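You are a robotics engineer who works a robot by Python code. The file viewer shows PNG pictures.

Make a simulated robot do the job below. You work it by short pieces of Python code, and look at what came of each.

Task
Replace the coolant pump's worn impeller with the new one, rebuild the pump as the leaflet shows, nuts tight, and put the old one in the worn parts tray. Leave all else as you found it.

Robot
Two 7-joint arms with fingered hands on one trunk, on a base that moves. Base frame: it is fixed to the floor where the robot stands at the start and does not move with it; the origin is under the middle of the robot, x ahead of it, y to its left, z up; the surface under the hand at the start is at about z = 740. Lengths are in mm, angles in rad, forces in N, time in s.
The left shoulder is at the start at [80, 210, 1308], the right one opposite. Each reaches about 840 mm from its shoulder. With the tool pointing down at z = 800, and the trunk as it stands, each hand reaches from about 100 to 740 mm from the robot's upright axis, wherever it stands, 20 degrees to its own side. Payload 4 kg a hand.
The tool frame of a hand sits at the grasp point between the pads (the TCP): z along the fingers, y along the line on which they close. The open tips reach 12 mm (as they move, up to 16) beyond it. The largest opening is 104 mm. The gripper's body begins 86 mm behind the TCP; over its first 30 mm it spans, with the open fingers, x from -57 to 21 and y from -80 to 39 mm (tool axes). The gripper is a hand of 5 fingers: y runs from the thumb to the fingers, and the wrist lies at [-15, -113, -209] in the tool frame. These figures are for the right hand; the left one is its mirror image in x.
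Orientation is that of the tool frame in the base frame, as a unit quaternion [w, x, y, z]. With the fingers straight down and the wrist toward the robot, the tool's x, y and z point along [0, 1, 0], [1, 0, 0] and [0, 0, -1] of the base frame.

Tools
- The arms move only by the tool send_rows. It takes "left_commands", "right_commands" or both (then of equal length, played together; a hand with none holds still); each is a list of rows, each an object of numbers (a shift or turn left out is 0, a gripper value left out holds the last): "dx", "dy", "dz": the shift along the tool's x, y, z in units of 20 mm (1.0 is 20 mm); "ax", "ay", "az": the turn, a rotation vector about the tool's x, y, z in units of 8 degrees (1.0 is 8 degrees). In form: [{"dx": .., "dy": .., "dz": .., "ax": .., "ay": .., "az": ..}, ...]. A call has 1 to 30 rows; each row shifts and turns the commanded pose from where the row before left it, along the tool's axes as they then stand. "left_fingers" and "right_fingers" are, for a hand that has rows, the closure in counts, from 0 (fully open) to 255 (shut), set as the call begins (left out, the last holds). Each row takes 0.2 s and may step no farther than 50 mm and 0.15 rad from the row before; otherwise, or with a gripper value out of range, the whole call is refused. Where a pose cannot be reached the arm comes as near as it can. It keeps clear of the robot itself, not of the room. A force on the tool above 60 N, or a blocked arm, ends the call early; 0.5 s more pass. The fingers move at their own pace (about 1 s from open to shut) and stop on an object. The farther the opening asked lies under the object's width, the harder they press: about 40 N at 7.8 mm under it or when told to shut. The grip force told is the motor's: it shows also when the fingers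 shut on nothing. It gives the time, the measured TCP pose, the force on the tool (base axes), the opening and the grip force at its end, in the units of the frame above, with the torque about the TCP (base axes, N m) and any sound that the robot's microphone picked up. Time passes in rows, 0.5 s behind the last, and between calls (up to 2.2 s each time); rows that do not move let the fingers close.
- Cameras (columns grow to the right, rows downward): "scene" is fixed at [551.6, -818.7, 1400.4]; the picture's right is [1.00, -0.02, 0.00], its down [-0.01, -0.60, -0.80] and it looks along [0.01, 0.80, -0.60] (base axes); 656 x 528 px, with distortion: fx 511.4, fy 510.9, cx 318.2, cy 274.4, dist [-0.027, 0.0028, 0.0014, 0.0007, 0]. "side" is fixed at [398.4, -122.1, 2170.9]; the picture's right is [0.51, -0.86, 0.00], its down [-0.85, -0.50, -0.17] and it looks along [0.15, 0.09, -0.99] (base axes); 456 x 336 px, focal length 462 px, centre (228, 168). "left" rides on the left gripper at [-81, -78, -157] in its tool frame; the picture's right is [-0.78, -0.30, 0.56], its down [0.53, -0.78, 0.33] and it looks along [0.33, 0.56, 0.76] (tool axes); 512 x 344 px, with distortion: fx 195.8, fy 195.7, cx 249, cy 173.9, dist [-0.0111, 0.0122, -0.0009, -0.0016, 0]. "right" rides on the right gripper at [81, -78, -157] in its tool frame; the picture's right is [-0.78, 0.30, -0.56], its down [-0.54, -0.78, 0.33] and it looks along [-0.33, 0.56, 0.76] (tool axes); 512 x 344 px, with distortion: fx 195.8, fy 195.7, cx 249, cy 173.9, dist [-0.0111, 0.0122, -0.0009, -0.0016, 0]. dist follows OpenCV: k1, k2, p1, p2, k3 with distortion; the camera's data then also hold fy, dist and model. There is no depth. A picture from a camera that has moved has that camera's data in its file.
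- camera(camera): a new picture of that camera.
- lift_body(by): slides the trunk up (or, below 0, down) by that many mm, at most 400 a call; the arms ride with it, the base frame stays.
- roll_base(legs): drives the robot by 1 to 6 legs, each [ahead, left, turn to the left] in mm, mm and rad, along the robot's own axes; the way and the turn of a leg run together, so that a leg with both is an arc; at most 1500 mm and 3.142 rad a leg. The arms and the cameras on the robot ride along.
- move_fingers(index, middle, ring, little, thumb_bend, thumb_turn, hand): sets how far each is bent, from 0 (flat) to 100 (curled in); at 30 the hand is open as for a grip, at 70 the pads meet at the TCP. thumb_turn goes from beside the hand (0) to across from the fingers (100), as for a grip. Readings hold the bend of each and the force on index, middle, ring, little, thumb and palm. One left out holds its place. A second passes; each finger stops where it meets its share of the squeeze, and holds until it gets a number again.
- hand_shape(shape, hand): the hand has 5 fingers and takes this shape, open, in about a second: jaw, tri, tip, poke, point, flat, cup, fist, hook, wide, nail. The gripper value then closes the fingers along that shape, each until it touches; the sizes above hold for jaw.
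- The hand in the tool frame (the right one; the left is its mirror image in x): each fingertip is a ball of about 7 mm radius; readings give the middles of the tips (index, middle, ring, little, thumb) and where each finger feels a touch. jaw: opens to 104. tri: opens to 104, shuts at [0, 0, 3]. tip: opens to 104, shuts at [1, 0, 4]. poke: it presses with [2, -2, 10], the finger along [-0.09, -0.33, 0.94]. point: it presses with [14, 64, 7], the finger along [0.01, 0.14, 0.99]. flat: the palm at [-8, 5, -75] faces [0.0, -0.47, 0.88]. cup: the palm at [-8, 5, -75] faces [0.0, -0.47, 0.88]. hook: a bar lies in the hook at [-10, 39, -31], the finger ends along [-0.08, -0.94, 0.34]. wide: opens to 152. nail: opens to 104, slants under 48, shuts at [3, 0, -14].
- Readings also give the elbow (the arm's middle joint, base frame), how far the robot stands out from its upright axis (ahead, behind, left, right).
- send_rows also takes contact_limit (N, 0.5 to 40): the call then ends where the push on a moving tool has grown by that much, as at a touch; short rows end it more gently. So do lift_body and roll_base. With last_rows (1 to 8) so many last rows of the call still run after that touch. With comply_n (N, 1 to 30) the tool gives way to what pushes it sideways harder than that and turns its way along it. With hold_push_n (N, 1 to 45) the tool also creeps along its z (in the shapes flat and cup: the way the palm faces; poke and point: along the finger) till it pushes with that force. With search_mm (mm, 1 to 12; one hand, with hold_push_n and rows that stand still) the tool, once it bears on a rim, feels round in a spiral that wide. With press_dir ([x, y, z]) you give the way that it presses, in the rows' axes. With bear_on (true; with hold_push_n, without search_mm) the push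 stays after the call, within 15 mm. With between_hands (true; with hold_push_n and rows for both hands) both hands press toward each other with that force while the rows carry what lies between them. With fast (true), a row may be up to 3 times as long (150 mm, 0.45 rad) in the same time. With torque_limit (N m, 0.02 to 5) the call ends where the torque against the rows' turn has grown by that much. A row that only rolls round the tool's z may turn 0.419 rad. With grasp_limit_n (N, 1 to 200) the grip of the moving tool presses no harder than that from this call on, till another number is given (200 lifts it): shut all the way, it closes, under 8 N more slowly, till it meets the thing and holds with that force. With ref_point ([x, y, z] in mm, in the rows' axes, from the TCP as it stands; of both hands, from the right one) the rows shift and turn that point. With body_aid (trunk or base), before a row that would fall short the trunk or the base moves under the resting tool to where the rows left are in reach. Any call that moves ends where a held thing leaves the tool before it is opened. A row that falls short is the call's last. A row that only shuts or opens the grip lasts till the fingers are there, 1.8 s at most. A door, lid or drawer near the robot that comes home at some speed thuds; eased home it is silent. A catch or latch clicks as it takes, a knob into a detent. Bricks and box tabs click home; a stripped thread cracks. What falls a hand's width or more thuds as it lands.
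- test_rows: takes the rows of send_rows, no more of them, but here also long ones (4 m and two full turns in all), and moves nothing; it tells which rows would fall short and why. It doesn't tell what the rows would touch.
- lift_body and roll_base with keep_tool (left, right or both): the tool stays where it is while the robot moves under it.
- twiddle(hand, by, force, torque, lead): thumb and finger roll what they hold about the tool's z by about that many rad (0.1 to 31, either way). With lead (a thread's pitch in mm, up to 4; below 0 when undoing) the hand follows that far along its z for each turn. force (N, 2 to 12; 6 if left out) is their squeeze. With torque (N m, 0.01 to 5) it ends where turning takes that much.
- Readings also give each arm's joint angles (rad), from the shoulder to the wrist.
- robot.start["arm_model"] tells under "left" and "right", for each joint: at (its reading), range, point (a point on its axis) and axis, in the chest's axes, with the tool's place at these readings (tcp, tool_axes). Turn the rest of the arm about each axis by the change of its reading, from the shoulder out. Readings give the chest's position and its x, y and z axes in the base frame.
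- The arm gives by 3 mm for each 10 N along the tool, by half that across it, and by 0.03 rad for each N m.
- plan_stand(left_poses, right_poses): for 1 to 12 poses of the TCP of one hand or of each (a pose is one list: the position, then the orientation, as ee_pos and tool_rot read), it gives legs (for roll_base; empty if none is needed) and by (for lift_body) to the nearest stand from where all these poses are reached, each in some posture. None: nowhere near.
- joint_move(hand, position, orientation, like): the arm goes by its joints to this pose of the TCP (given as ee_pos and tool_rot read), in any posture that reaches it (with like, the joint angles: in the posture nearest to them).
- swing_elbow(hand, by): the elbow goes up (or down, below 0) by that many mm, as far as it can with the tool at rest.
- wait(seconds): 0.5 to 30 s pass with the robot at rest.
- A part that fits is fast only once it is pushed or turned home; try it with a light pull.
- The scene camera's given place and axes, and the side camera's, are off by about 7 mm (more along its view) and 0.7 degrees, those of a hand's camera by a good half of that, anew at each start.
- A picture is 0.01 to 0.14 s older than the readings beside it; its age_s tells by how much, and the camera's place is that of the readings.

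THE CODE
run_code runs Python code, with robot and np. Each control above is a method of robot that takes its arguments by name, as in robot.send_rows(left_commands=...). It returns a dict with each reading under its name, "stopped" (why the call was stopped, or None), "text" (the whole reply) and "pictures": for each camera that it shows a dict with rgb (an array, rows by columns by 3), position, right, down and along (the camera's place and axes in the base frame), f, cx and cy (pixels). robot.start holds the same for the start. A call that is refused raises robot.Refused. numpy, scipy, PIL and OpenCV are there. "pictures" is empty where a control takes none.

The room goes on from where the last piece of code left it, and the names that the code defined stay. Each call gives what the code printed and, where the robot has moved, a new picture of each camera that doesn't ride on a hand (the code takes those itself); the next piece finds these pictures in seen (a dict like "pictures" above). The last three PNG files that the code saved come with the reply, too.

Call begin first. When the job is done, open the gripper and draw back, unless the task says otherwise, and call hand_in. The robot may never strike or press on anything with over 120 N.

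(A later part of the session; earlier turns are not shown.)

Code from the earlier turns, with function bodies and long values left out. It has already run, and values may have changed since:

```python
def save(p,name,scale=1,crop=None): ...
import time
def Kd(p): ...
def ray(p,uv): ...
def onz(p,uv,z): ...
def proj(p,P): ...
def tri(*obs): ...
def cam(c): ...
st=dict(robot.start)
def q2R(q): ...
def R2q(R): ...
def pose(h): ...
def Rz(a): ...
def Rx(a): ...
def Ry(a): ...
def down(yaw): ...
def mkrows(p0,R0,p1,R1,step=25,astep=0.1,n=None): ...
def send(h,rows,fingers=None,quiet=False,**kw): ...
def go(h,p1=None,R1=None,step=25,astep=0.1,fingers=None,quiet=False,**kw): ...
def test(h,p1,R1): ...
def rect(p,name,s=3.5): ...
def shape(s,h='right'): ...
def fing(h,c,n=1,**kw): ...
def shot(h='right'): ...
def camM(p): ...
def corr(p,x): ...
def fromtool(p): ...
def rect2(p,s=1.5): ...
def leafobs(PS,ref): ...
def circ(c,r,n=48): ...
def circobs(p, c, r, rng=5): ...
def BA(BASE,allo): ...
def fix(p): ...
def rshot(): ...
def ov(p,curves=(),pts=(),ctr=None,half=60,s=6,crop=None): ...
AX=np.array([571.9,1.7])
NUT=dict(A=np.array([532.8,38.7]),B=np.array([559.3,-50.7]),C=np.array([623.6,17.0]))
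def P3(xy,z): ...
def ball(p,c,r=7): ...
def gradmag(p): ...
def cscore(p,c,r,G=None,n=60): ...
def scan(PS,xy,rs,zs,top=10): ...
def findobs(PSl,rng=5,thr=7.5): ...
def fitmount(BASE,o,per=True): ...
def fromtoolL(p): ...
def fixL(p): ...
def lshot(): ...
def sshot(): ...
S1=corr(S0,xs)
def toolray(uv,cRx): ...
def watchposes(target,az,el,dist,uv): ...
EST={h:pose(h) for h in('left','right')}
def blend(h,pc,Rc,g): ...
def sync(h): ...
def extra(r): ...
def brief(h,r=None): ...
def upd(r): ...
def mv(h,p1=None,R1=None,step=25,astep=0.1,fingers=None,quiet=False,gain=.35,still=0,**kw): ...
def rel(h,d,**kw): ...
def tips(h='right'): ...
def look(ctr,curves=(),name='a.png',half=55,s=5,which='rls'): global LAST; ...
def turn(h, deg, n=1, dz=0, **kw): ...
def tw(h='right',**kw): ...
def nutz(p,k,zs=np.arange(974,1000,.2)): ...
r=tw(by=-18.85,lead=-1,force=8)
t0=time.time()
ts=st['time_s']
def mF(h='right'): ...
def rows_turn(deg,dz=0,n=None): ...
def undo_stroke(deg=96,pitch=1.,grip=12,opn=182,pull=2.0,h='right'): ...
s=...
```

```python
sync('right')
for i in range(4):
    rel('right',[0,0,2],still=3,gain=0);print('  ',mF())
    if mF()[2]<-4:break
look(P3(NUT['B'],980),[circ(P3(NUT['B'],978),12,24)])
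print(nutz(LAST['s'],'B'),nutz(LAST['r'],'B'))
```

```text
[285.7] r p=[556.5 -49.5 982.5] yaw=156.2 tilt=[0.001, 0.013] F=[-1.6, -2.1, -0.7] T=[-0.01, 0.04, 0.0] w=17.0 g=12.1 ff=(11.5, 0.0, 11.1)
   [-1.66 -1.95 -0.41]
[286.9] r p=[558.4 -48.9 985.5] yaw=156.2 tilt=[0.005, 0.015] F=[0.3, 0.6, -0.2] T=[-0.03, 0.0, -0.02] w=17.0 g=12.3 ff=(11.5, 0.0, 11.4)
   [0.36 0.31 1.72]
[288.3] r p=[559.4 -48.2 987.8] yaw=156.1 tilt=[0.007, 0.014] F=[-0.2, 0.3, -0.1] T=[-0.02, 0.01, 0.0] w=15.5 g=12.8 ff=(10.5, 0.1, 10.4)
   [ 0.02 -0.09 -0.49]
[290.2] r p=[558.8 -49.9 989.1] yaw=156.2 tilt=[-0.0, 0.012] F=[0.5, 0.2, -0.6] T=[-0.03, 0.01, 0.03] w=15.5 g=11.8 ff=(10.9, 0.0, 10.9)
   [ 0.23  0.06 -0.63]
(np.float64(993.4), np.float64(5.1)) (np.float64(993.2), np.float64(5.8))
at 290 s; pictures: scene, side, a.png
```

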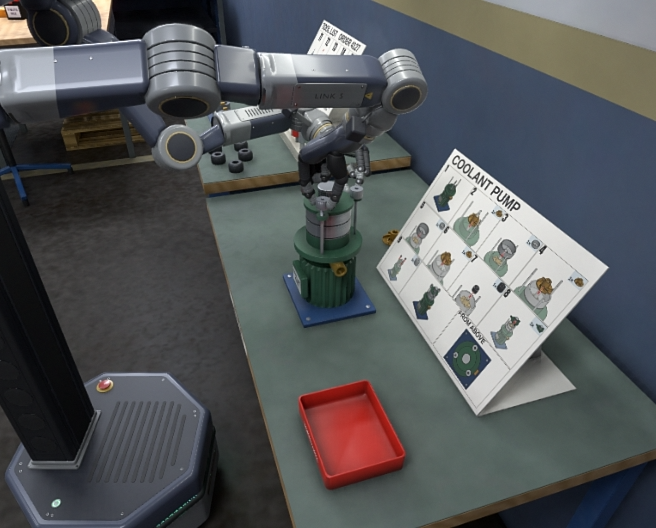

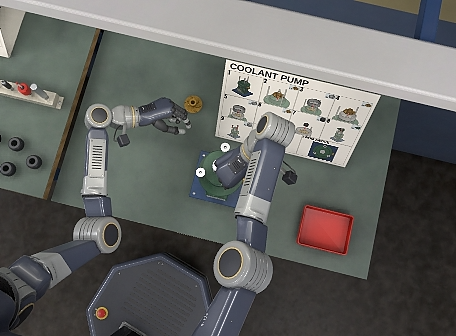

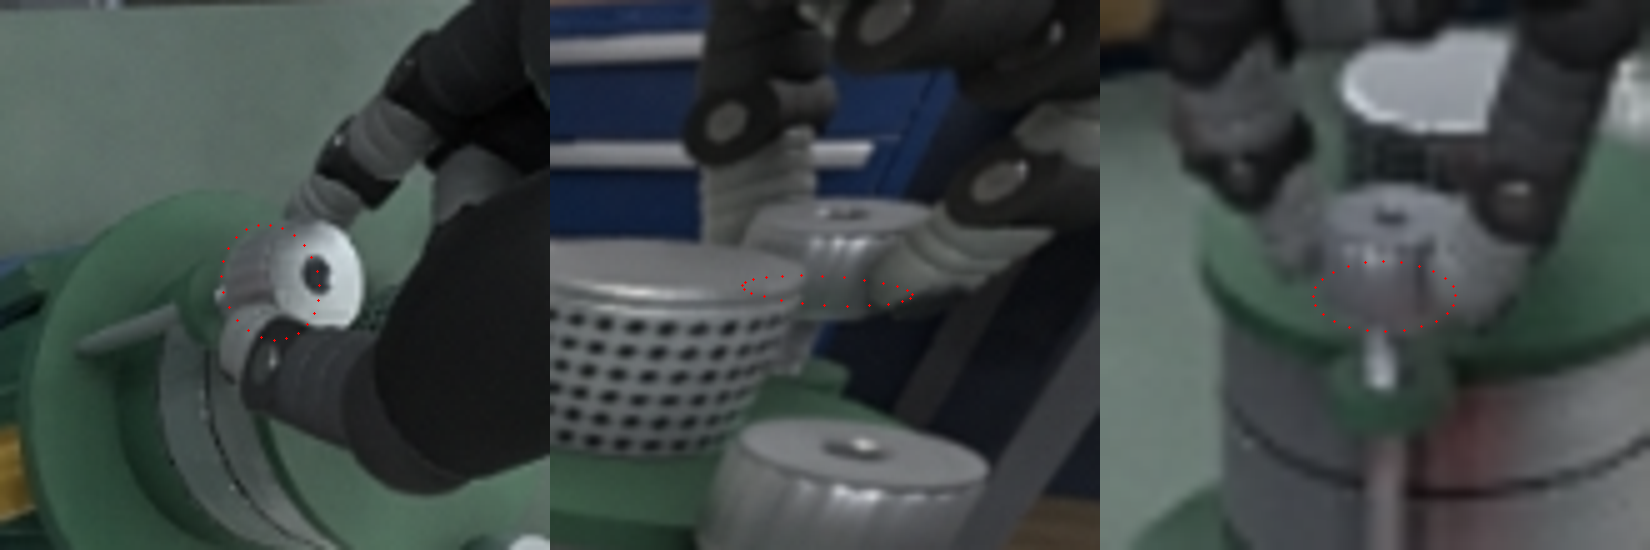

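```python
class Abort(Exception): pass
_send=send
def send(h,rows,fingers=None,quiet=False,ok_short=False,**kw):
    r=_send(h,rows,fingers,quiet,**kw)
    if any('out of reach' in k for k in r) and not ok_short:
        sync(h);raise Abort('out of reach')
    if r['stopped'] and not any(k in kw for k in('contact_limit','torque_limit','search_mm')):
        sync(h);brief(h);raise Abort(r['stopped'])
    return r
TA=np.radians(16.5)
def uv(u,v): return AX+u*np.array([np.cos(TA),np.sin(TA)])+v*np.array([-np.sin(TA),np.cos(TA)])
def yawof(h):
    R=EST[h][1];return np.degrees(np.arctan2(R[1,1],R[0,1]))
rel('right',[0,0,10],step=3);rel('right',[0,0,30],step=10)
mv('right',[555,-70,1035],down(90));mv('right',[540,-130,1035],down(17))
print(st['right_elbow'],st['right_joint angles'])
SPOT=dict(B=uv(-130,-180),C=uv(-130,-140),A=uv(-130,-100),S=uv(-130,-220))
print(SPOT)
print(test('right',P3(SPOT['B'],755),down(17)))
mv('right',P3(SPOT['B'],1000),down(17))
mv('right',P3(SPOT['B'],800),down(17));print(st['right_elbow'])
look(P3(SPOT['B'],790),half=80,s=4,which='rs')
```

```text
[291.9] r p=[559.7 -48.7 993. ] yaw=156.2 tilt=[-0.0, 0.012] F=[-0.5, -0.2, -0.1] T=[-0.02, 0.03, 0.03] w=15.0 g=12.3 ff=(11.2, 0.0, 11.0)
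    right hand out of reach, approached as far as the arm can : row 3 (row 3: joint 4, 5, 6 at its end (1 is at the shoulder); short by 4.0 mm and 0.017 rad)
Traceback (most recent call last):
  File "code25", line 15, in <module>
    rel('right',[0,0,10],step=3);rel('right',[0,0,30],step=10)
    ~~~^^^^^^^^^^^^^^^^^^^^^^^^^
  File "code18", line 34, in rel
    def rel(h,d,**kw): return mv(h,EST[h][0]+np.array(d,float),**kw)
                              ~~^^^^^^^^^^^^^^^^^^^^^^^^^^^^^^^^^^^^
  File "code18", line 28, in mv
    r=send(h,rows[:30],fingers,quiet=quiet or len(rows)>30,**kw); rows=rows[30:]
  File "code25", line 7, in send
    sync(h);raise Abort('out of reach')
            ^^^^^^^^^^^^^^^^^^^^^^^^^^^
Abort: out of reach
at 292 s; pictures: scene, side
```

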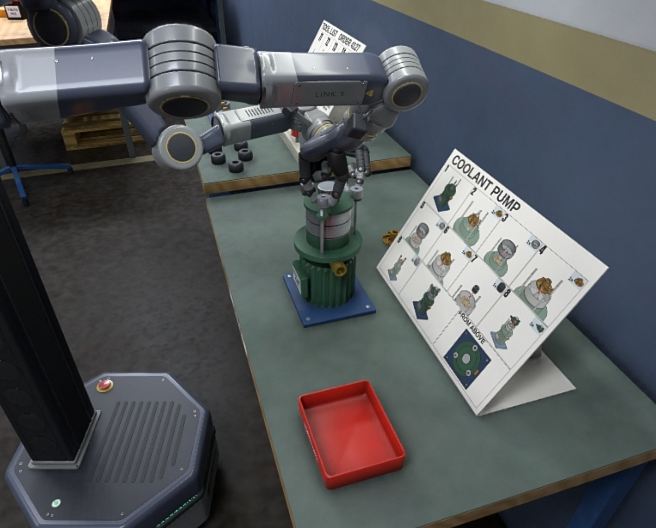

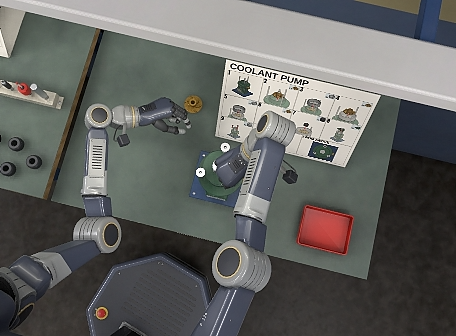

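```python
TA=np.radians(16.5)
print(st['right_joint angles'])
for pos,y in [([559,-50,1003],140),([559,-52,1025],125),([555,-70,1040],90)]:
    print(test('right',pos,down(y))[:200])
mv('right',[559,-50,1003],down(142),step=4,astep=.05)
mv('right',[559,-52,1025],down(125),step=8,astep=.08)
mv('right',[555,-70,1035],down(90));mv('right',[540,-130,1035],down(17))
print(st['right_elbow'],st['right_joint angles'])
SPOT=dict(B=uv(-130,-180),C=uv(-130,-140),A=uv(-130,-100),S=uv(-130,-220))
print(SPOT)
print(test('right',P3(SPOT['B'],755),down(17)))
```

```text
[-0.195, 1.545, -2.297, 0.044, 2.719, -2.014, -2.417]
every row is in reach
right fingertips at the last pose, as now bent (base frame): [[548.0, -42.0, 999.0], [565.0, -45.0, 1062.0], [578.0, -34.0, 1069.0], [586.0, -25.0, 1074.0], [572.0, -61.0, 1000.0
every row is in reach
right fingertips at the last pose, as now bent (base frame): [[550.0, -42.0, 1021.0], [566.0, -50.0, 1084.0], [581.0, -42.0, 1091.0], [591.0, -36.0, 1096.0], [568.0, -67.0, 1022.
every row is in reach
right fingertips at the last pose, as now bent (base frame): [[554.0, -56.0, 1036.0], [562.0, -73.0, 1099.0], [579.0, -75.0, 1106.0], [591.0, -76.0, 1111.0], [554.0, -87.0, 1037.
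[293.9] r p=[ 558.1  -50.3 1002.7] yaw=141.5 tilt=[0.005, 0.004] F=[-0.6, 1.1, -0.3] T=[-0.05, 0.0, -0.02] w=15.0 g=12.0 ff=(11.1, 0.1, 11.0)
[295.3] r p=[ 558.9  -51.9 1024.6] yaw=124.8 tilt=[0.006, 0.002] F=[0.1, -0.5, 0.0] T=[0.02, 0.04, -0.01] w=15.1 g=11.8 ff=(11.0, 0.0, 10.9)
[297.6] r p=[ 553.4  -69.6 1034.9] yaw=90.1 tilt=[0.008, 0.0] F=[0.2, -0.1, 0.2] T=[0.0, 0.02, 0.0] w=15.0 g=12.0 ff=(11.1, 0.0, 10.9)
[301.8] r p=[ 539.9 -129.9 1036.2] yaw=17.0 tilt=[0.002, -0.001] F=[-0.3, -0.3, -0.9] T=[-0.01, 0.02, -0.03] w=15.0 g=11.8 ff=(10.9, 0.1, 10.9)
[284.4, -396.8, 1106.4] [0.682, 1.183, -1.147, 1.749, 0.869, -1.478, 0.538]
{'B': array([ 498.38, -207.81]), 'C': array([ 487.02, -169.46]), 'A': array([ 475.65, -131.1 ]), 'S': array([ 509.74, -246.16])}
every row is in reach
right fingertips at the last pose, as now bent (base frame): [[511.0, -203.0, 750.0], [499.0, -216.0, 813.0], [502.0, -233.0, 820.0], [504.0, -245.0, 825.0], [482.0, -213.0, 751.0]]
at 302 s; pictures: scene, side
```

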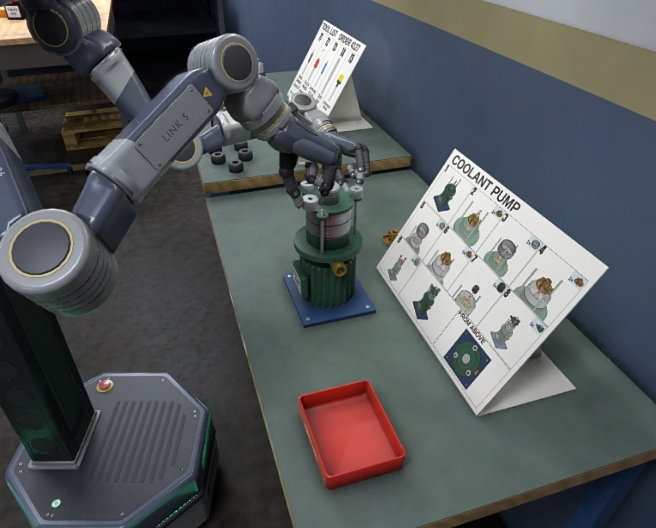

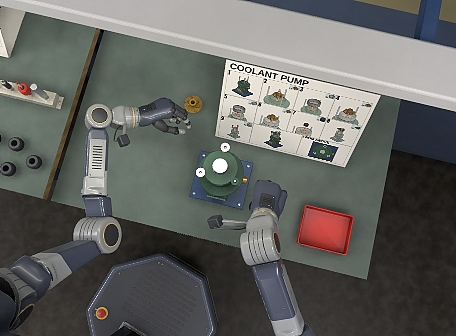

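```python
mv('right',P3(SPOT['B'],1000),down(17))
mv('right',P3(SPOT['B'],775),down(17));print(st['right_elbow'])
r=mv('right',P3(SPOT['B'],748),step=1.5,contact_limit=2);tips()
look(P3(SPOT['B'],755),[circ(P3(SPOT['B'],760),12,24)],half=55,s=6,which='rs')
```

```text
[303.3] r p=[ 499.4 -208.8  998.9] yaw=17.0 tilt=[0.0, 0.0] F=[0.1, 0.3, -0.8] T=[0.03, -0.02, 0.02] w=15.0 g=11.9 ff=(10.9, 0.1, 10.9)
[306.1] r p=[ 499.4 -206.9  774.5] yaw=17.0 tilt=[-0.001, -0.002] F=[-0.2, -0.2, -0.5] T=[0.02, 0.0, -0.01] w=15.0 g=11.9 ff=(10.9, 0.0, 10.9)
[119.2, -381.2, 982.9]
[310.0] r p=[ 499.6 -208.3  752.5] yaw=17.0 tilt=[-0.001, -0.002] F=[0.2, 0.0, 0.3] T=[-0.03, -0.02, 0.0] w=16.6 g=12.4 ff=(11.9, 0.1, 11.8) STOP=stopped in row 17 (right hand): the force on the tool changed by as much as was asked; the
   tips [ 2.3 14.4  5.1] [ -0.2 -16.9   1.5] touch [[2.1, 9.6, 3.9], None, None, None, [-0.3, -12.0, 2.2]] meanF None
at 310 s; pictures: scene, side, a.png
```

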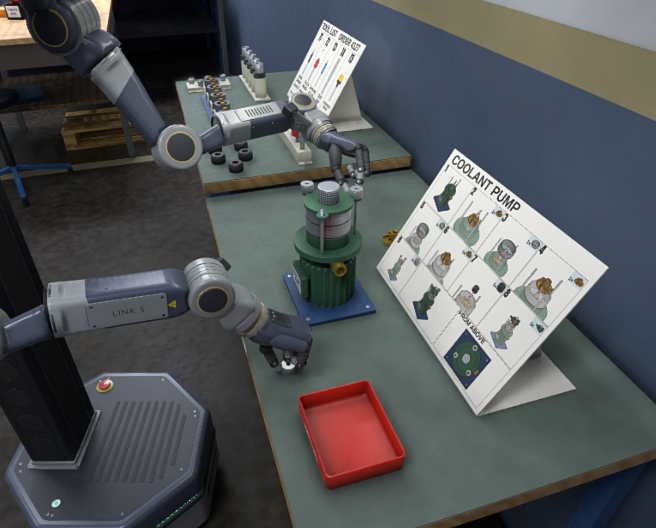

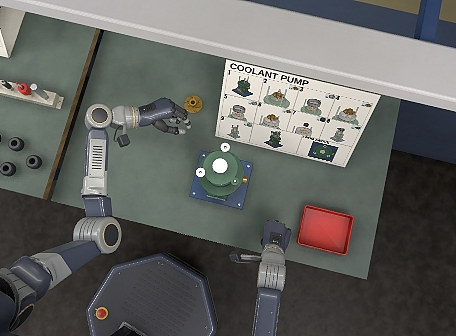

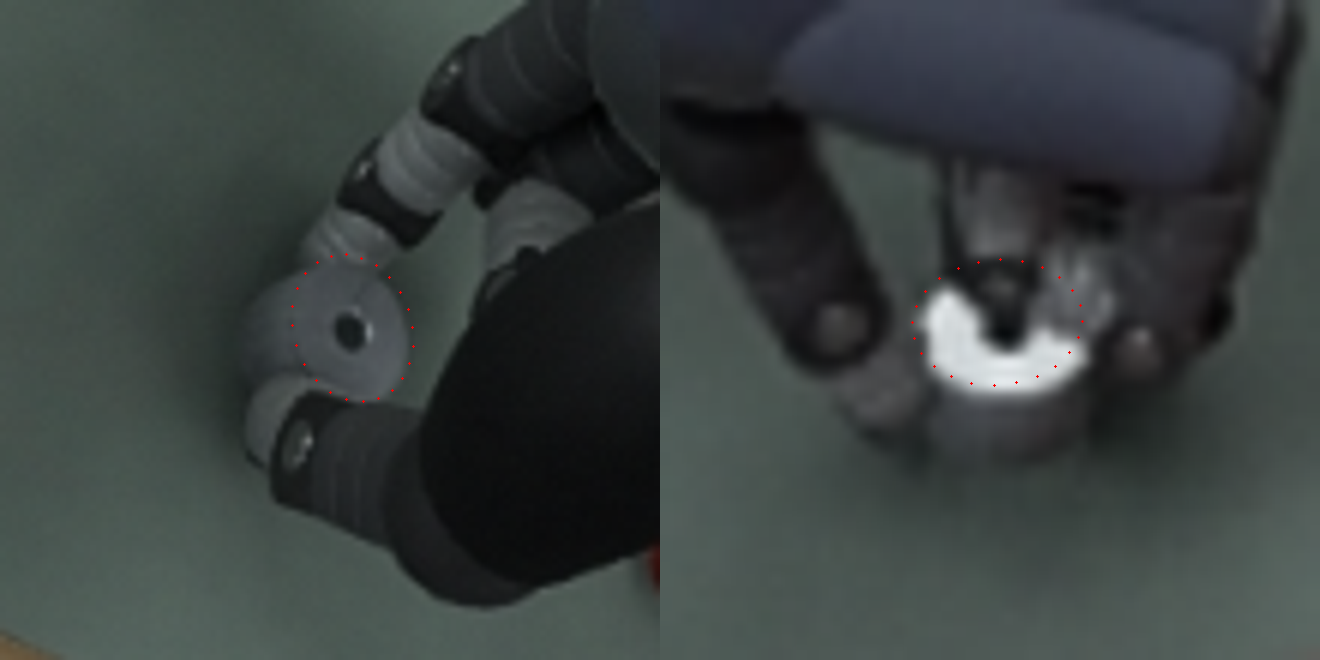

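```python
send('right',[{}]*3,fingers=170)
rel('right',[0,0,20],step=5);rel('right',[0,0,30])
look(P3(SPOT['B'],755),[circ(P3(SPOT['B'],756.5),12,24)],half=40,s=6,which='rs')
mv('right',P3(SPOT['B'],1030));mv('right',[560,-60,1030],down(17))
def testpath(h,poses):
    p0,R0=EST[h];rows=[]
    for p1,R1 in poses:
        rows+=mkrows(p0,R0,np.array(p1,float),R1,n=1);p0,R0=np.array(p1,float),R1
    return robot.test_rows(**{h+'_commands':rows})['text'].split('\n')[0][:500]
for k,ys in (('C',range(50,140,10)),('C',range(-20,-120,-10)),('A',range(-5,110,10))):
    ys=list(ys)
    print(k,ys,testpath('right',[(P3(NUT[k],1020),down(ys[0]))]+[(P3(NUT[k],976),down(y)) for y in ys]))
```

```text
[311.7] r p=[ 499.6 -208.3  752.3] yaw=17.0 tilt=[-0.001, -0.002] F=[0.4, 0.6, 0.1] T=[0.02, 0.0, 0.0] w=32.3 g=0.1 ff=(0.0, 0.1, 0.0)
[312.8] r p=[ 500.1 -207.7  773. ] yaw=17.0 tilt=[0.0, 0.0] F=[0.3, -0.2, 0.2] T=[-0.01, 0.03, 0.03] w=32.3 g=0.1 ff=(0.1, 0.0, 0.1)
[313.6] r p=[ 498.7 -207.4  803.9] yaw=17.0 tilt=[0.0, 0.0] F=[0.4, -0.5, -0.2] T=[-0.03, 0.0, -0.01] w=32.3 g=0.0 ff=(0.1, 0.0, 0.1)
[316.1] r p=[ 497.1 -210.2 1029.6] yaw=17.0 tilt=[0.0, 0.0] F=[0.1, -0.4, -1.1] T=[-0.02, 0.0, 0.01] w=32.3 g=0.2 ff=(0.1, 0.0, 0.0)
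[318.0] r p=[ 560.4  -60.4 1029.8] yaw=17.0 tilt=[-0.001, -0.002] F=[0.2, -0.5, 0.6] T=[0.01, 0.0, 0.03] w=32.3 g=0.1 ff=(0.0, 0.0, 0.0)
C [50, 60, 70, 80, 90, 100, 110, 120, 130] right hand would fall short: row 8, 9, 10 (row 8: joint 4 at its end (1 is at the shoulder); short by 1.0 mm and 0.087 rad; no clear posture reaches the last pose from here; it does with the base 100.0 mm ahead and 0.0 to the left; it does with the tool turned by [0.332, -0.401, 0.0] rad about the base axes; with body_aid the robot looks for a place from which the rows are in reach)
C [-20, -30, -40, -50, -60, -70, -80, -90, -100, -110] right hand would fall short: row 8, 9, 10, 11 (row 8: joint 4 at its end (1 is at the shoulder); short by 1.0 mm and 0.087 rad; no clear posture reaches the last pose from here; it does with the base 200.0 mm ahead and 0.0 to the left; it does with the tool turned by [0.227, -0.471, 0.0] rad about the base axes; with body_aid the robot looks for a place from which the rows are in reach)
A [-5, 5, 15, 25, 35, 45, 55, 65, 75, 85, 95, 105] every row is in reach
at 318 s; pictures: scene, side, a.png
```

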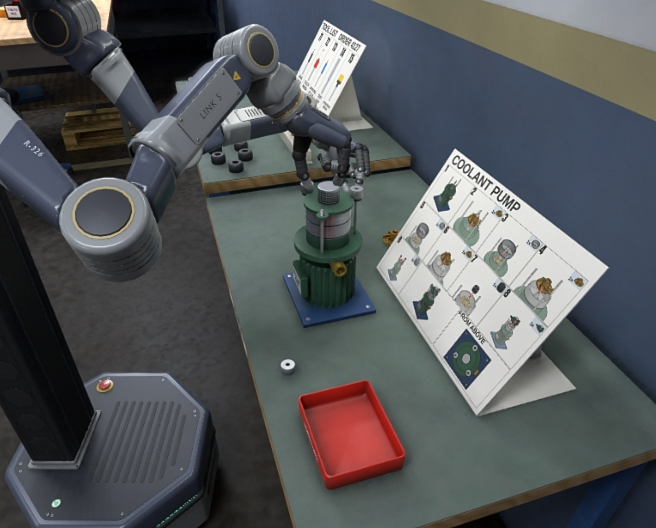

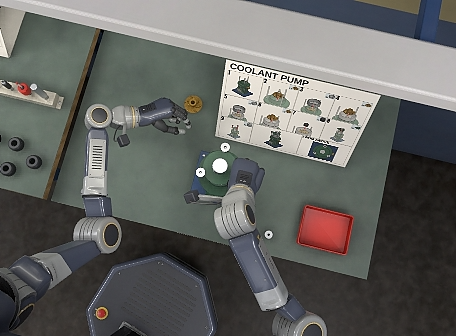

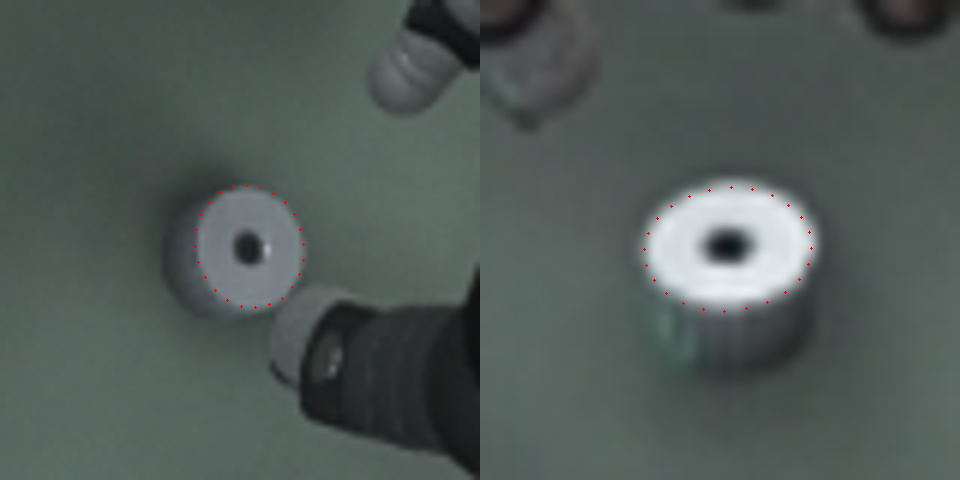

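```python
def over(k,yaw,z=974.5,h='right',opn=170):
    mv(h,P3(NUT[k],1025),down(yaw),fingers=opn,quiet=True)
    mv(h,P3(NUT[k],995),quiet=True)
    r=mv(h,P3(NUT[k],z),step=4,contact_limit=3)
    if r['stopped']: raise Abort('touch')
over('A',2)
t0=time.time()
for i in range(12):
    s=undo_stroke(90)
    if s!='on':break
print(i,s,time.time()-t0);brief('right')
look(P3(NUT['A'],975),[circ(P3(NUT['A'],978),12,24)])
print(nutz(LAST['l'],'A'),nutz(LAST['r'],'A'))
```

```text
[322.5] r p=[534.9  39.2 974.3] yaw=1.9 tilt=[0.003, 0.003] F=[0.2, 0.5, 0.3] T=[-0.01, 0.0, -0.01] w=32.3 g=0.0 ff=(0.0, 0.0, 0.0)
z=976.4 g=11.7 w=13.1 y=12.9,-15.5 F0=[ 0.05 -0.18 -0.09] F1=[-2.86 -0.15  0.32] Tz=-0.05 Fpull=[-1.62  0.89 -3.72]  
z=976.5 g=12.1 w=16.2 y=13.6,-16.8 F0=[ 0.25 -0.17  0.06] F1=[-3.52 -1.49  0.19] Tz=-0.04 Fpull=[-3.75 -0.93 -1.47]  
z=976.3 g=12.1 w=15.8 y=13.9,-17.1 F0=[ 0.63 -0.57 -0.07] F1=[-4.06 -1.66 -0.1 ] Tz=-0.03 Fpull=[-2.16  0.12 -3.47]  
z=975.6 g=11.9 w=17.8 y=15.4,-17.3 F0=[0.4  0.42 0.13] F1=[-3.78 -0.62  0.1 ] Tz=-0.06 Fpull=[-3.61  0.63 -3.11]  
z=976.7 g=12.4 w=17.9 y=13.6,-17.8 F0=[ 0.46 -0.08  0.27] F1=[-3.07 -1.11 -0.11] Tz=-0.05 Fpull=[-3.21 -1.24 -1.15]  
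4 free 57.685327768325806
[358.5] r p=[532.1  39.9 976.7] yaw=91.7 tilt=[0.002, 0.006] F=[-3.0, -0.7, -2.6] T=[-0.04, 0.01, -0.06] w=17.9 g=12.1 ff=(9.8, 0.1, 11.2)
(np.float64(993.8), np.float64(3.6)) (np.float64(994.6), np.float64(3.2))
at 359 s; pictures: scene, side, a.png
```

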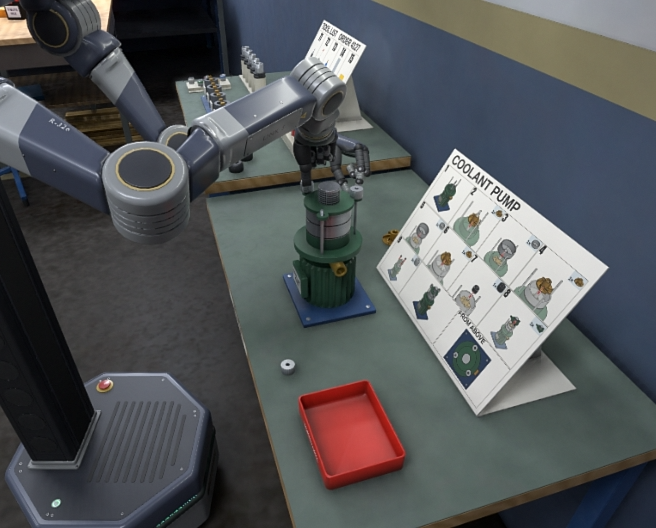

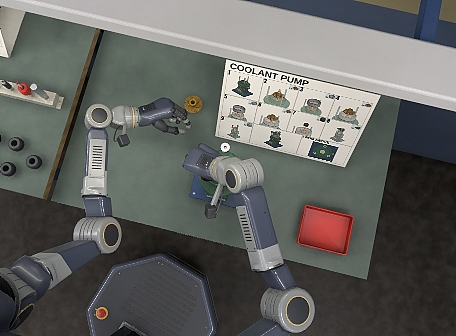

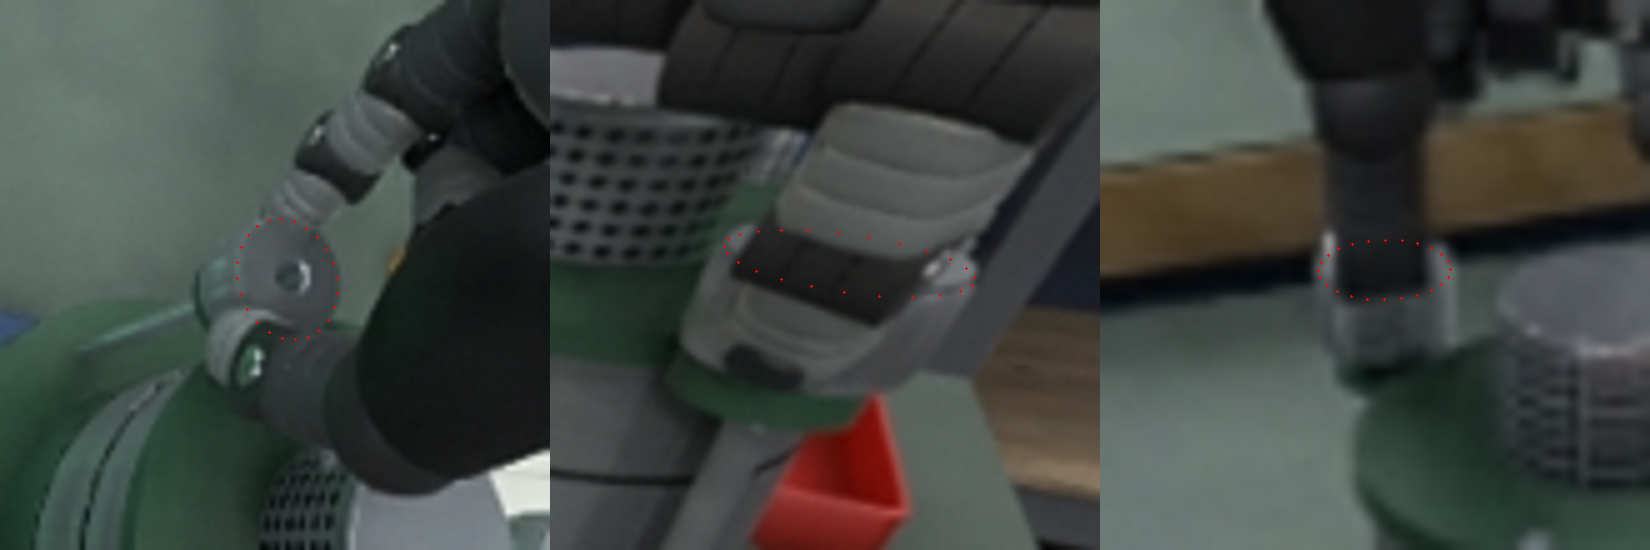

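```python
def undo_stroke(deg=90,pitch=1.,grip=12,opn=180,pull=2.0,h='right',testit=True):
    up=pitch*deg/360
    r=send(h,[{}]*4,fingers=255,grasp_limit_n=grip,quiet=True)
    f0=mF(h);g0=st[h+'_grip_force'];tp=np.array(st[h+'_fingertips'])
    r=send(h,rows_turn(-deg,-up)+[{}]*2,quiet=True)
    f1=mF(h);T=st[h+'_torque'][2];z=st[h+'_ee_pos'][2]
    p,R=EST[h];pl=0;fs=[];free=testit
    while testit and pl<5.9:
        send(h,[dict(dz=-pull/20)]+[{}]*4,quiet=True);pl+=pull;fs.append(float(mF(h)[2]))
        if fs[-1]<-2.0: free=False;break
    print(f"z={z} g={g0} w={st[h+'_width']} y={tp[0,1]},{tp[4,1]} F0={f0} F1={f1} Tz={T} pull={fs}")
    EST[h]=(p+[0,0,up+pl],R@Rz(-deg))
    if free: return 'free'
    if pl: send(h,[dict(dz=pl/20)],quiet=True)
    r=send(h,[{}]*3+rows_turn(deg),fingers=opn,quiet=True)
    EST[h]=(p+[0,0,up],R)
    return 'on'
rel('right',[0,0,-2],gain=0)
send('right',[{}]*3+rows_turn(90),fingers=180);EST['right']=(EST['right'][0],EST['right'][1]@Rz(90))
rel('right',[-1.2,0,0],gain=0)
for i in range(8): undo_stroke(90,testit=False)
look(P3(NUT['A'],975),[circ(P3(NUT['A'],978),12,24)])
print(nutz(LAST['l'],'A'),nutz(LAST['r'],'A'))
```

```text
[359.2] r p=[532.2  40.  976.5] yaw=91.8 tilt=[0.002, 0.002] F=[-3.1, -1.4, -0.1] T=[0.05, 0.0, -0.03] w=17.9 g=11.5 ff=(9.8, 0.0, 11.3)
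[362.1] r p=[533.3  40.2 977.1] yaw=1.7 tilt=[0.003, 0.003] F=[-0.3, -0.1, -0.7] T=[0.0, -0.03, -0.02] w=30.8 g=0.1 ff=(0.0, 0.0, 0.0)
[362.4] r p=[532.3  39.5 976.1] yaw=1.8 tilt=[-0.0, 0.003] F=[-0.6, 0.2, 1.2] T=[0.02, 0.03, -0.02] w=30.8 g=0.1 ff=(0.0, 0.0, 0.0)
z=977.4 g=12.1 w=15.6 y=14.8,-15.9 F0=[ 0.99 -0.24  0.11] F1=[-1.54 -1.73  0.23] Tz=-0.02 pull=[]
z=979.5 g=11.8 w=16.6 y=16.6,-16.7 F0=[ 1.22 -0.21  0.03] F1=[-0.62 -1.44  0.26] Tz=-0.03 pull=[]
z=977.5 g=12.1 w=16.4 y=14.8,-15.7 F0=[1.64 0.   0.26] F1=[-0.3  -1.2  -0.01] Tz=-0.03 pull=[]
z=979.0 g=12.1 w=16.3 y=14.4,-16.4 F0=[1.26 0.36 0.12] F1=[-0.86 -1.22  0.03] Tz=-0.04 pull=[]
z=979.7 g=12.2 w=15.2 y=15.2,-17.0 F0=[ 1.37 -0.16  0.22] F1=[ 1.37 -0.67  0.57] Tz=-0.01 pull=[]
z=979.4 g=12.2 w=15.2 y=15.2,-16.5 F0=[ 2.41 -0.14  0.07] F1=[-1.15 -0.65 -0.16] Tz=-0.06 pull=[]
z=980.7 g=12.2 w=19.7 y=15.9,-14.8 F0=[-0.43 -0.07  0.35] F1=[-2.41 -3.21  0.05] Tz=-0.05 pull=[]
z=981.6 g=11.8 w=18.5 y=16.1,-16.0 F0=[-0.46  0.23  0.11] F1=[-3.26 -2.46  0.27] Tz=0.0 pull=[]
(np.float64(981.2), np.float64(6.3)) (np.float64(982.0), np.float64(4.2))
at 414 s; pictures: scene, side, a.png
```

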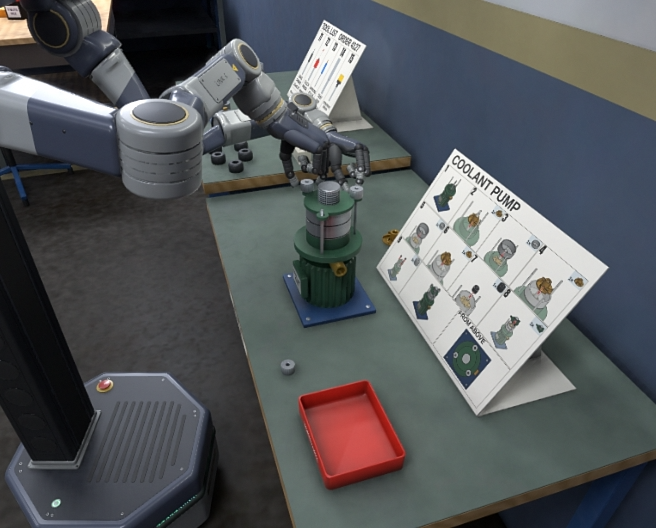

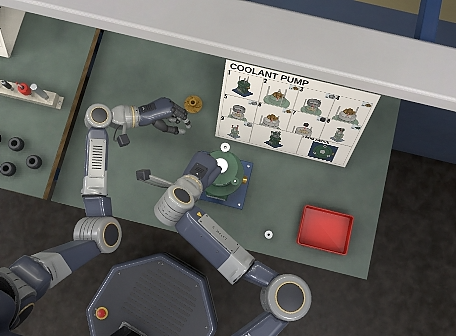

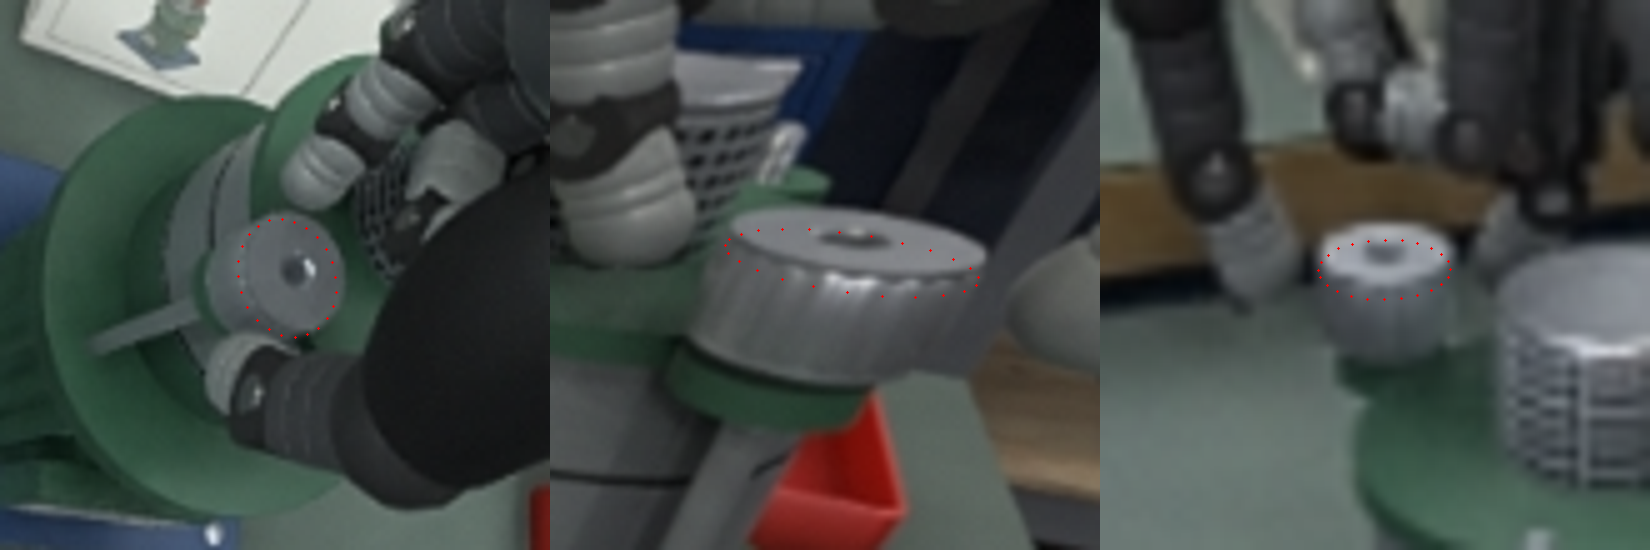

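```python
def recentre(h,p,R,g=.6):
    pm,Rm=pose(h);pe,Re=EST[h]
    p0=pe+g*(pm-pe) if np.linalg.norm(pm-pe)<2.5 else pm
    EST[h]=(p0,Rm);mv(h,p,R,quiet=True,gain=.3)
def undo(xy,z0,yaw0,deg,n,first_test,rise=0,h='right',pitch=1.,**kw):
    for i in range(n):
        recentre(h,P3(xy,z0+rise),down(yaw0))
        s=undo_stroke(deg,testit=i>=first_test,h=h,pitch=pitch,**kw);rise+=pitch*deg/360
        if s=='free':break
    return s,i+1,rise
print(undo(NUT['A'],974.5,2,90,10,0,rise=3.2));brief('right')
look(P3(NUT['A'],978),[circ(P3(NUT['A'],978),12,24)])
```

```text
z=976.6 g=12.6 w=19.0 y=17.7,-14.2 F0=[ 0.28 -0.01  0.2 ] F1=[ 2.05 -3.5   0.29] Tz=-0.03 pull=[-1.96, -5.04]
z=977.8 g=12.1 w=15.3 y=16.4,-14.9 F0=[ 0.88 -0.09  0.1 ] F1=[ 0.91 -2.31 -0.27] Tz=0.0 pull=[-1.79, -6.0]
z=977.9 g=12.3 w=13.6 y=15.0,-17.4 F0=[1.45 0.04 0.24] F1=[-0.96 -0.95  0.12] Tz=-0.06 pull=[-2.26]
z=979.5 g=12.0 w=19.4 y=15.9,-16.5 F0=[-0.76 -0.43  0.05] F1=[-1.06 -2.65 -0.14] Tz=-0.04 pull=[-0.49, -0.46, -0.3]
('free', 4, 4.2)
[450.3] r p=[532.7  37.9 984.8] yaw=91.8 tilt=[-0.004, -0.006] F=[1.0, 0.6, -0.2] T=[-0.01, -0.03, -0.03] w=19.4 g=12.1 ff=(10.9, 0.0, 10.9)
at 450 s; pictures: scene, side, a.png
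```

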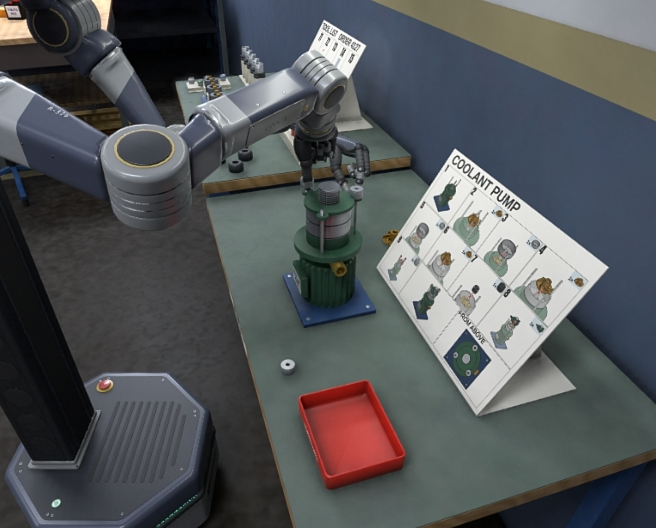

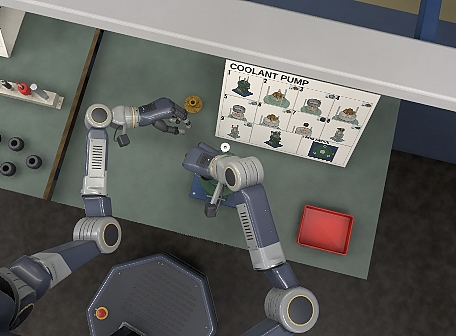

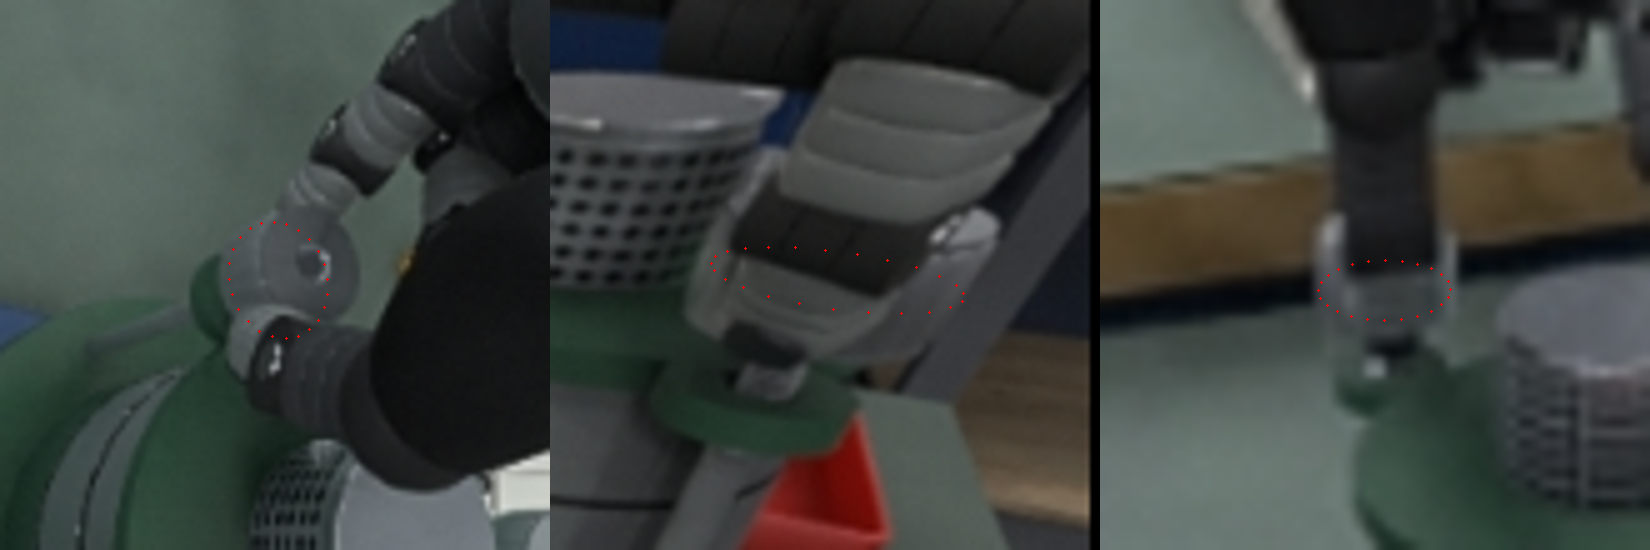

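```python
def putnut(k,h='right',ztouch=752.5):
    p=EST[h][0]
    mv(h,P3(p,p[2]+12),step=3,quiet=True);mv(h,P3(p,1030),step=10,quiet=True)
    mv(h,P3(SPOT[k],1030),down(17),quiet=True)
    mv(h,P3(SPOT[k],ztouch+14),quiet=True)
    r=mv(h,P3(SPOT[k],ztouch-6),step=1.5,contact_limit=2);tips(h)
    if not r['stopped']: raise Abort('no touch')
    send(h,[{}]*3,fingers=170,quiet=True)
    rel(h,[0,0,20],step=5,quiet=True);rel(h,[0,0,30],quiet=True)
    look(P3(SPOT[k],755),[circ(P3(SPOT[k],756.5),12,24)],half=40,s=6,which='rs',name='b.png')
    mv(h,P3(SPOT[k],1030),quiet=True)
putnut('A')
mv('right',[580,-40,1030],down(50))
over('C',50)
look(P3(NUT['C'],975),[circ(P3(NUT['C'],978),12,24)])
```

```text
[462.2] r p=[ 475.9 -131.6  751.4] yaw=17.1 tilt=[-0.001, -0.004] F=[-0.2, 0.5, 0.0] T=[0.01, -0.04, 0.05] w=19.2 g=12.5 ff=(11.1, 0.0, 11.0) STOP=stopped in row 13 (right hand): the force on the tool changed by as much as was asked; the
   tips [ 0.4 14.8  2.3] [ -1.5 -15.7   3.1] touch [[0.7, 10.8, 2.8], None, None, None, [-0.8, -12.1, 3.2]] meanF None
[471.2] r p=[ 579.4  -40.7 1029.8] yaw=50.4 tilt=[0.003, 0.003] F=[-0.2, -0.2, 0.5] T=[0.0, 0.0, -0.02] w=37.8 g=0.1 ff=(0.0, 0.0, 0.0)
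[475.0] r p=[624.   16.7 975. ] yaw=50.4 tilt=[0.003, 0.001] F=[-0.3, 0.6, 0.4] T=[0.0, 0.01, 0.03] w=37.8 g=0.1 ff=(0.0, 0.0, 0.0)
at 475 s; pictures: scene, side, b.png, a.png
```

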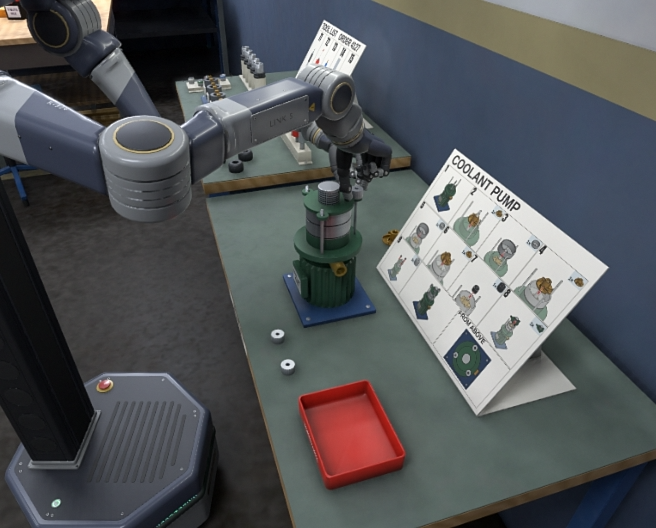

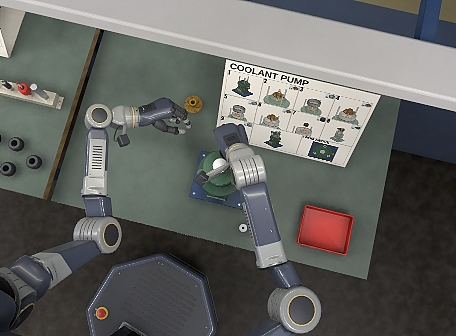

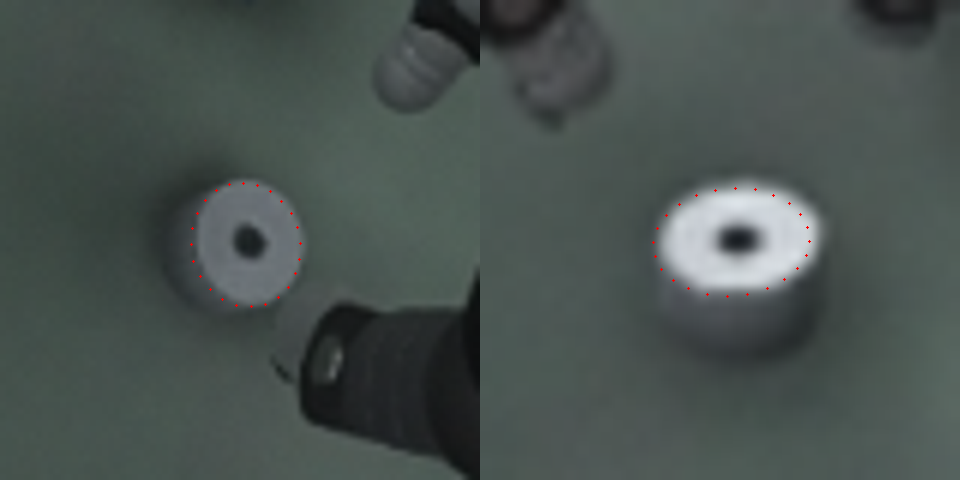

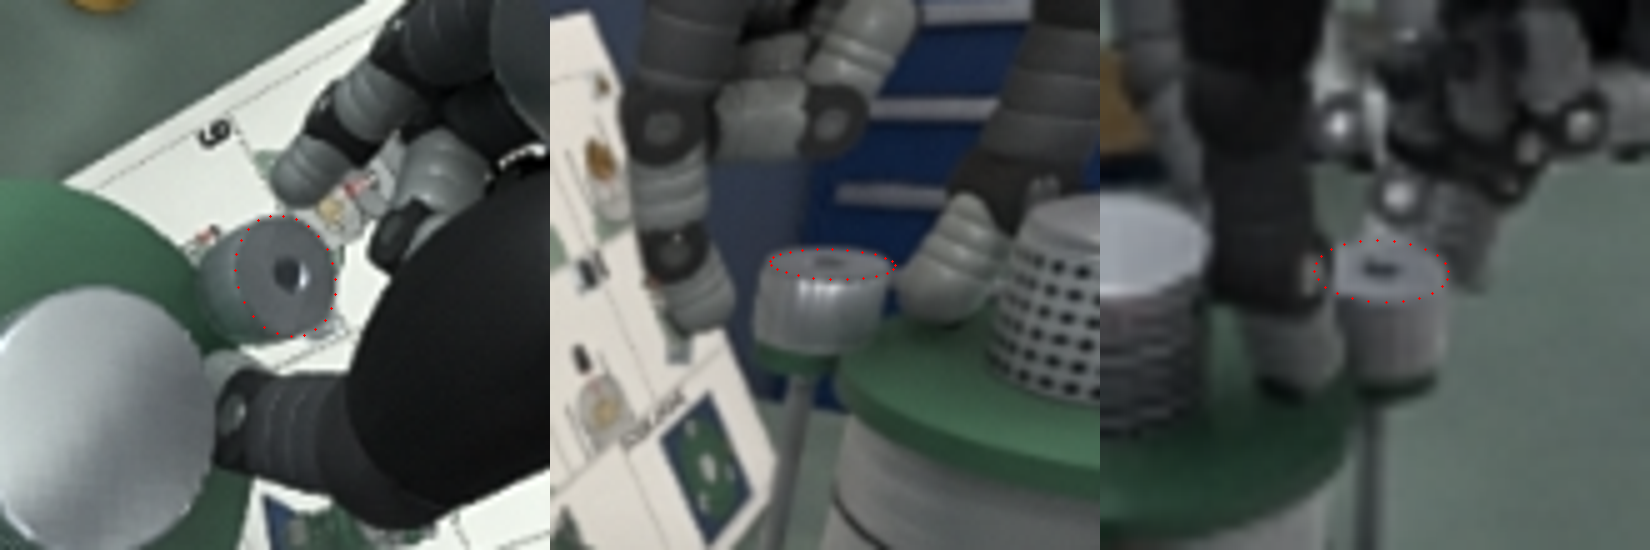

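```python
print(testpath('right',[(P3(NUT['C'],976),down(y)) for y in (70,90,100,108,112)]))
print(undo(NUT['C'],975,53,56,14,99))
look(P3(NUT['C'],975),[circ(P3(NUT['C'],978),12,24)])
print(nutz(LAST['l'],'C'),nutz(LAST['r'],'C'))
```

```text
right hand would fall short: row 5 (row 5: joint 4 at its end (1 is at the shoulder); short by 2.0 mm and 0.105 rad; no clear posture reaches the last pose from here; it does with the base 100.0 mm ahead and 0.0 to the left; it does with the tool turned by [0.192, -0.489, 0.0] rad about the base axes; with body_aid the robot looks for a place from which the rows are in reach)
    right hand out of reach, approached as far as the arm can : row 3 (row 3: joint 4 at its end (1 is at the shoulder); short by 1.0 mm and 0.052 rad)
Traceback (most recent call last):
  File "code33", line 3, in <module>
    print(undo(NUT['C'],975,53,56,14,99))
          ~~~~^^^^^^^^^^^^^^^^^^^^^^^^^^
  File "code31", line 9, in undo
    s=undo_stroke(deg,testit=i>=first_test,h=h,pitch=pitch,**kw);rise+=pitch*deg/360
  File "code30", line 6, in undo_stroke
    r=send(h,rows_turn(-deg,-up)+[{}]*2,quiet=True)
  File "code25", line 7, in send
    sync(h);raise Abort('out of reach')
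            ^^^^^^^^^^^^^^^^^^^^^^^^^^^
Abort: out of reach
at 479 s; pictures: scene, side
```

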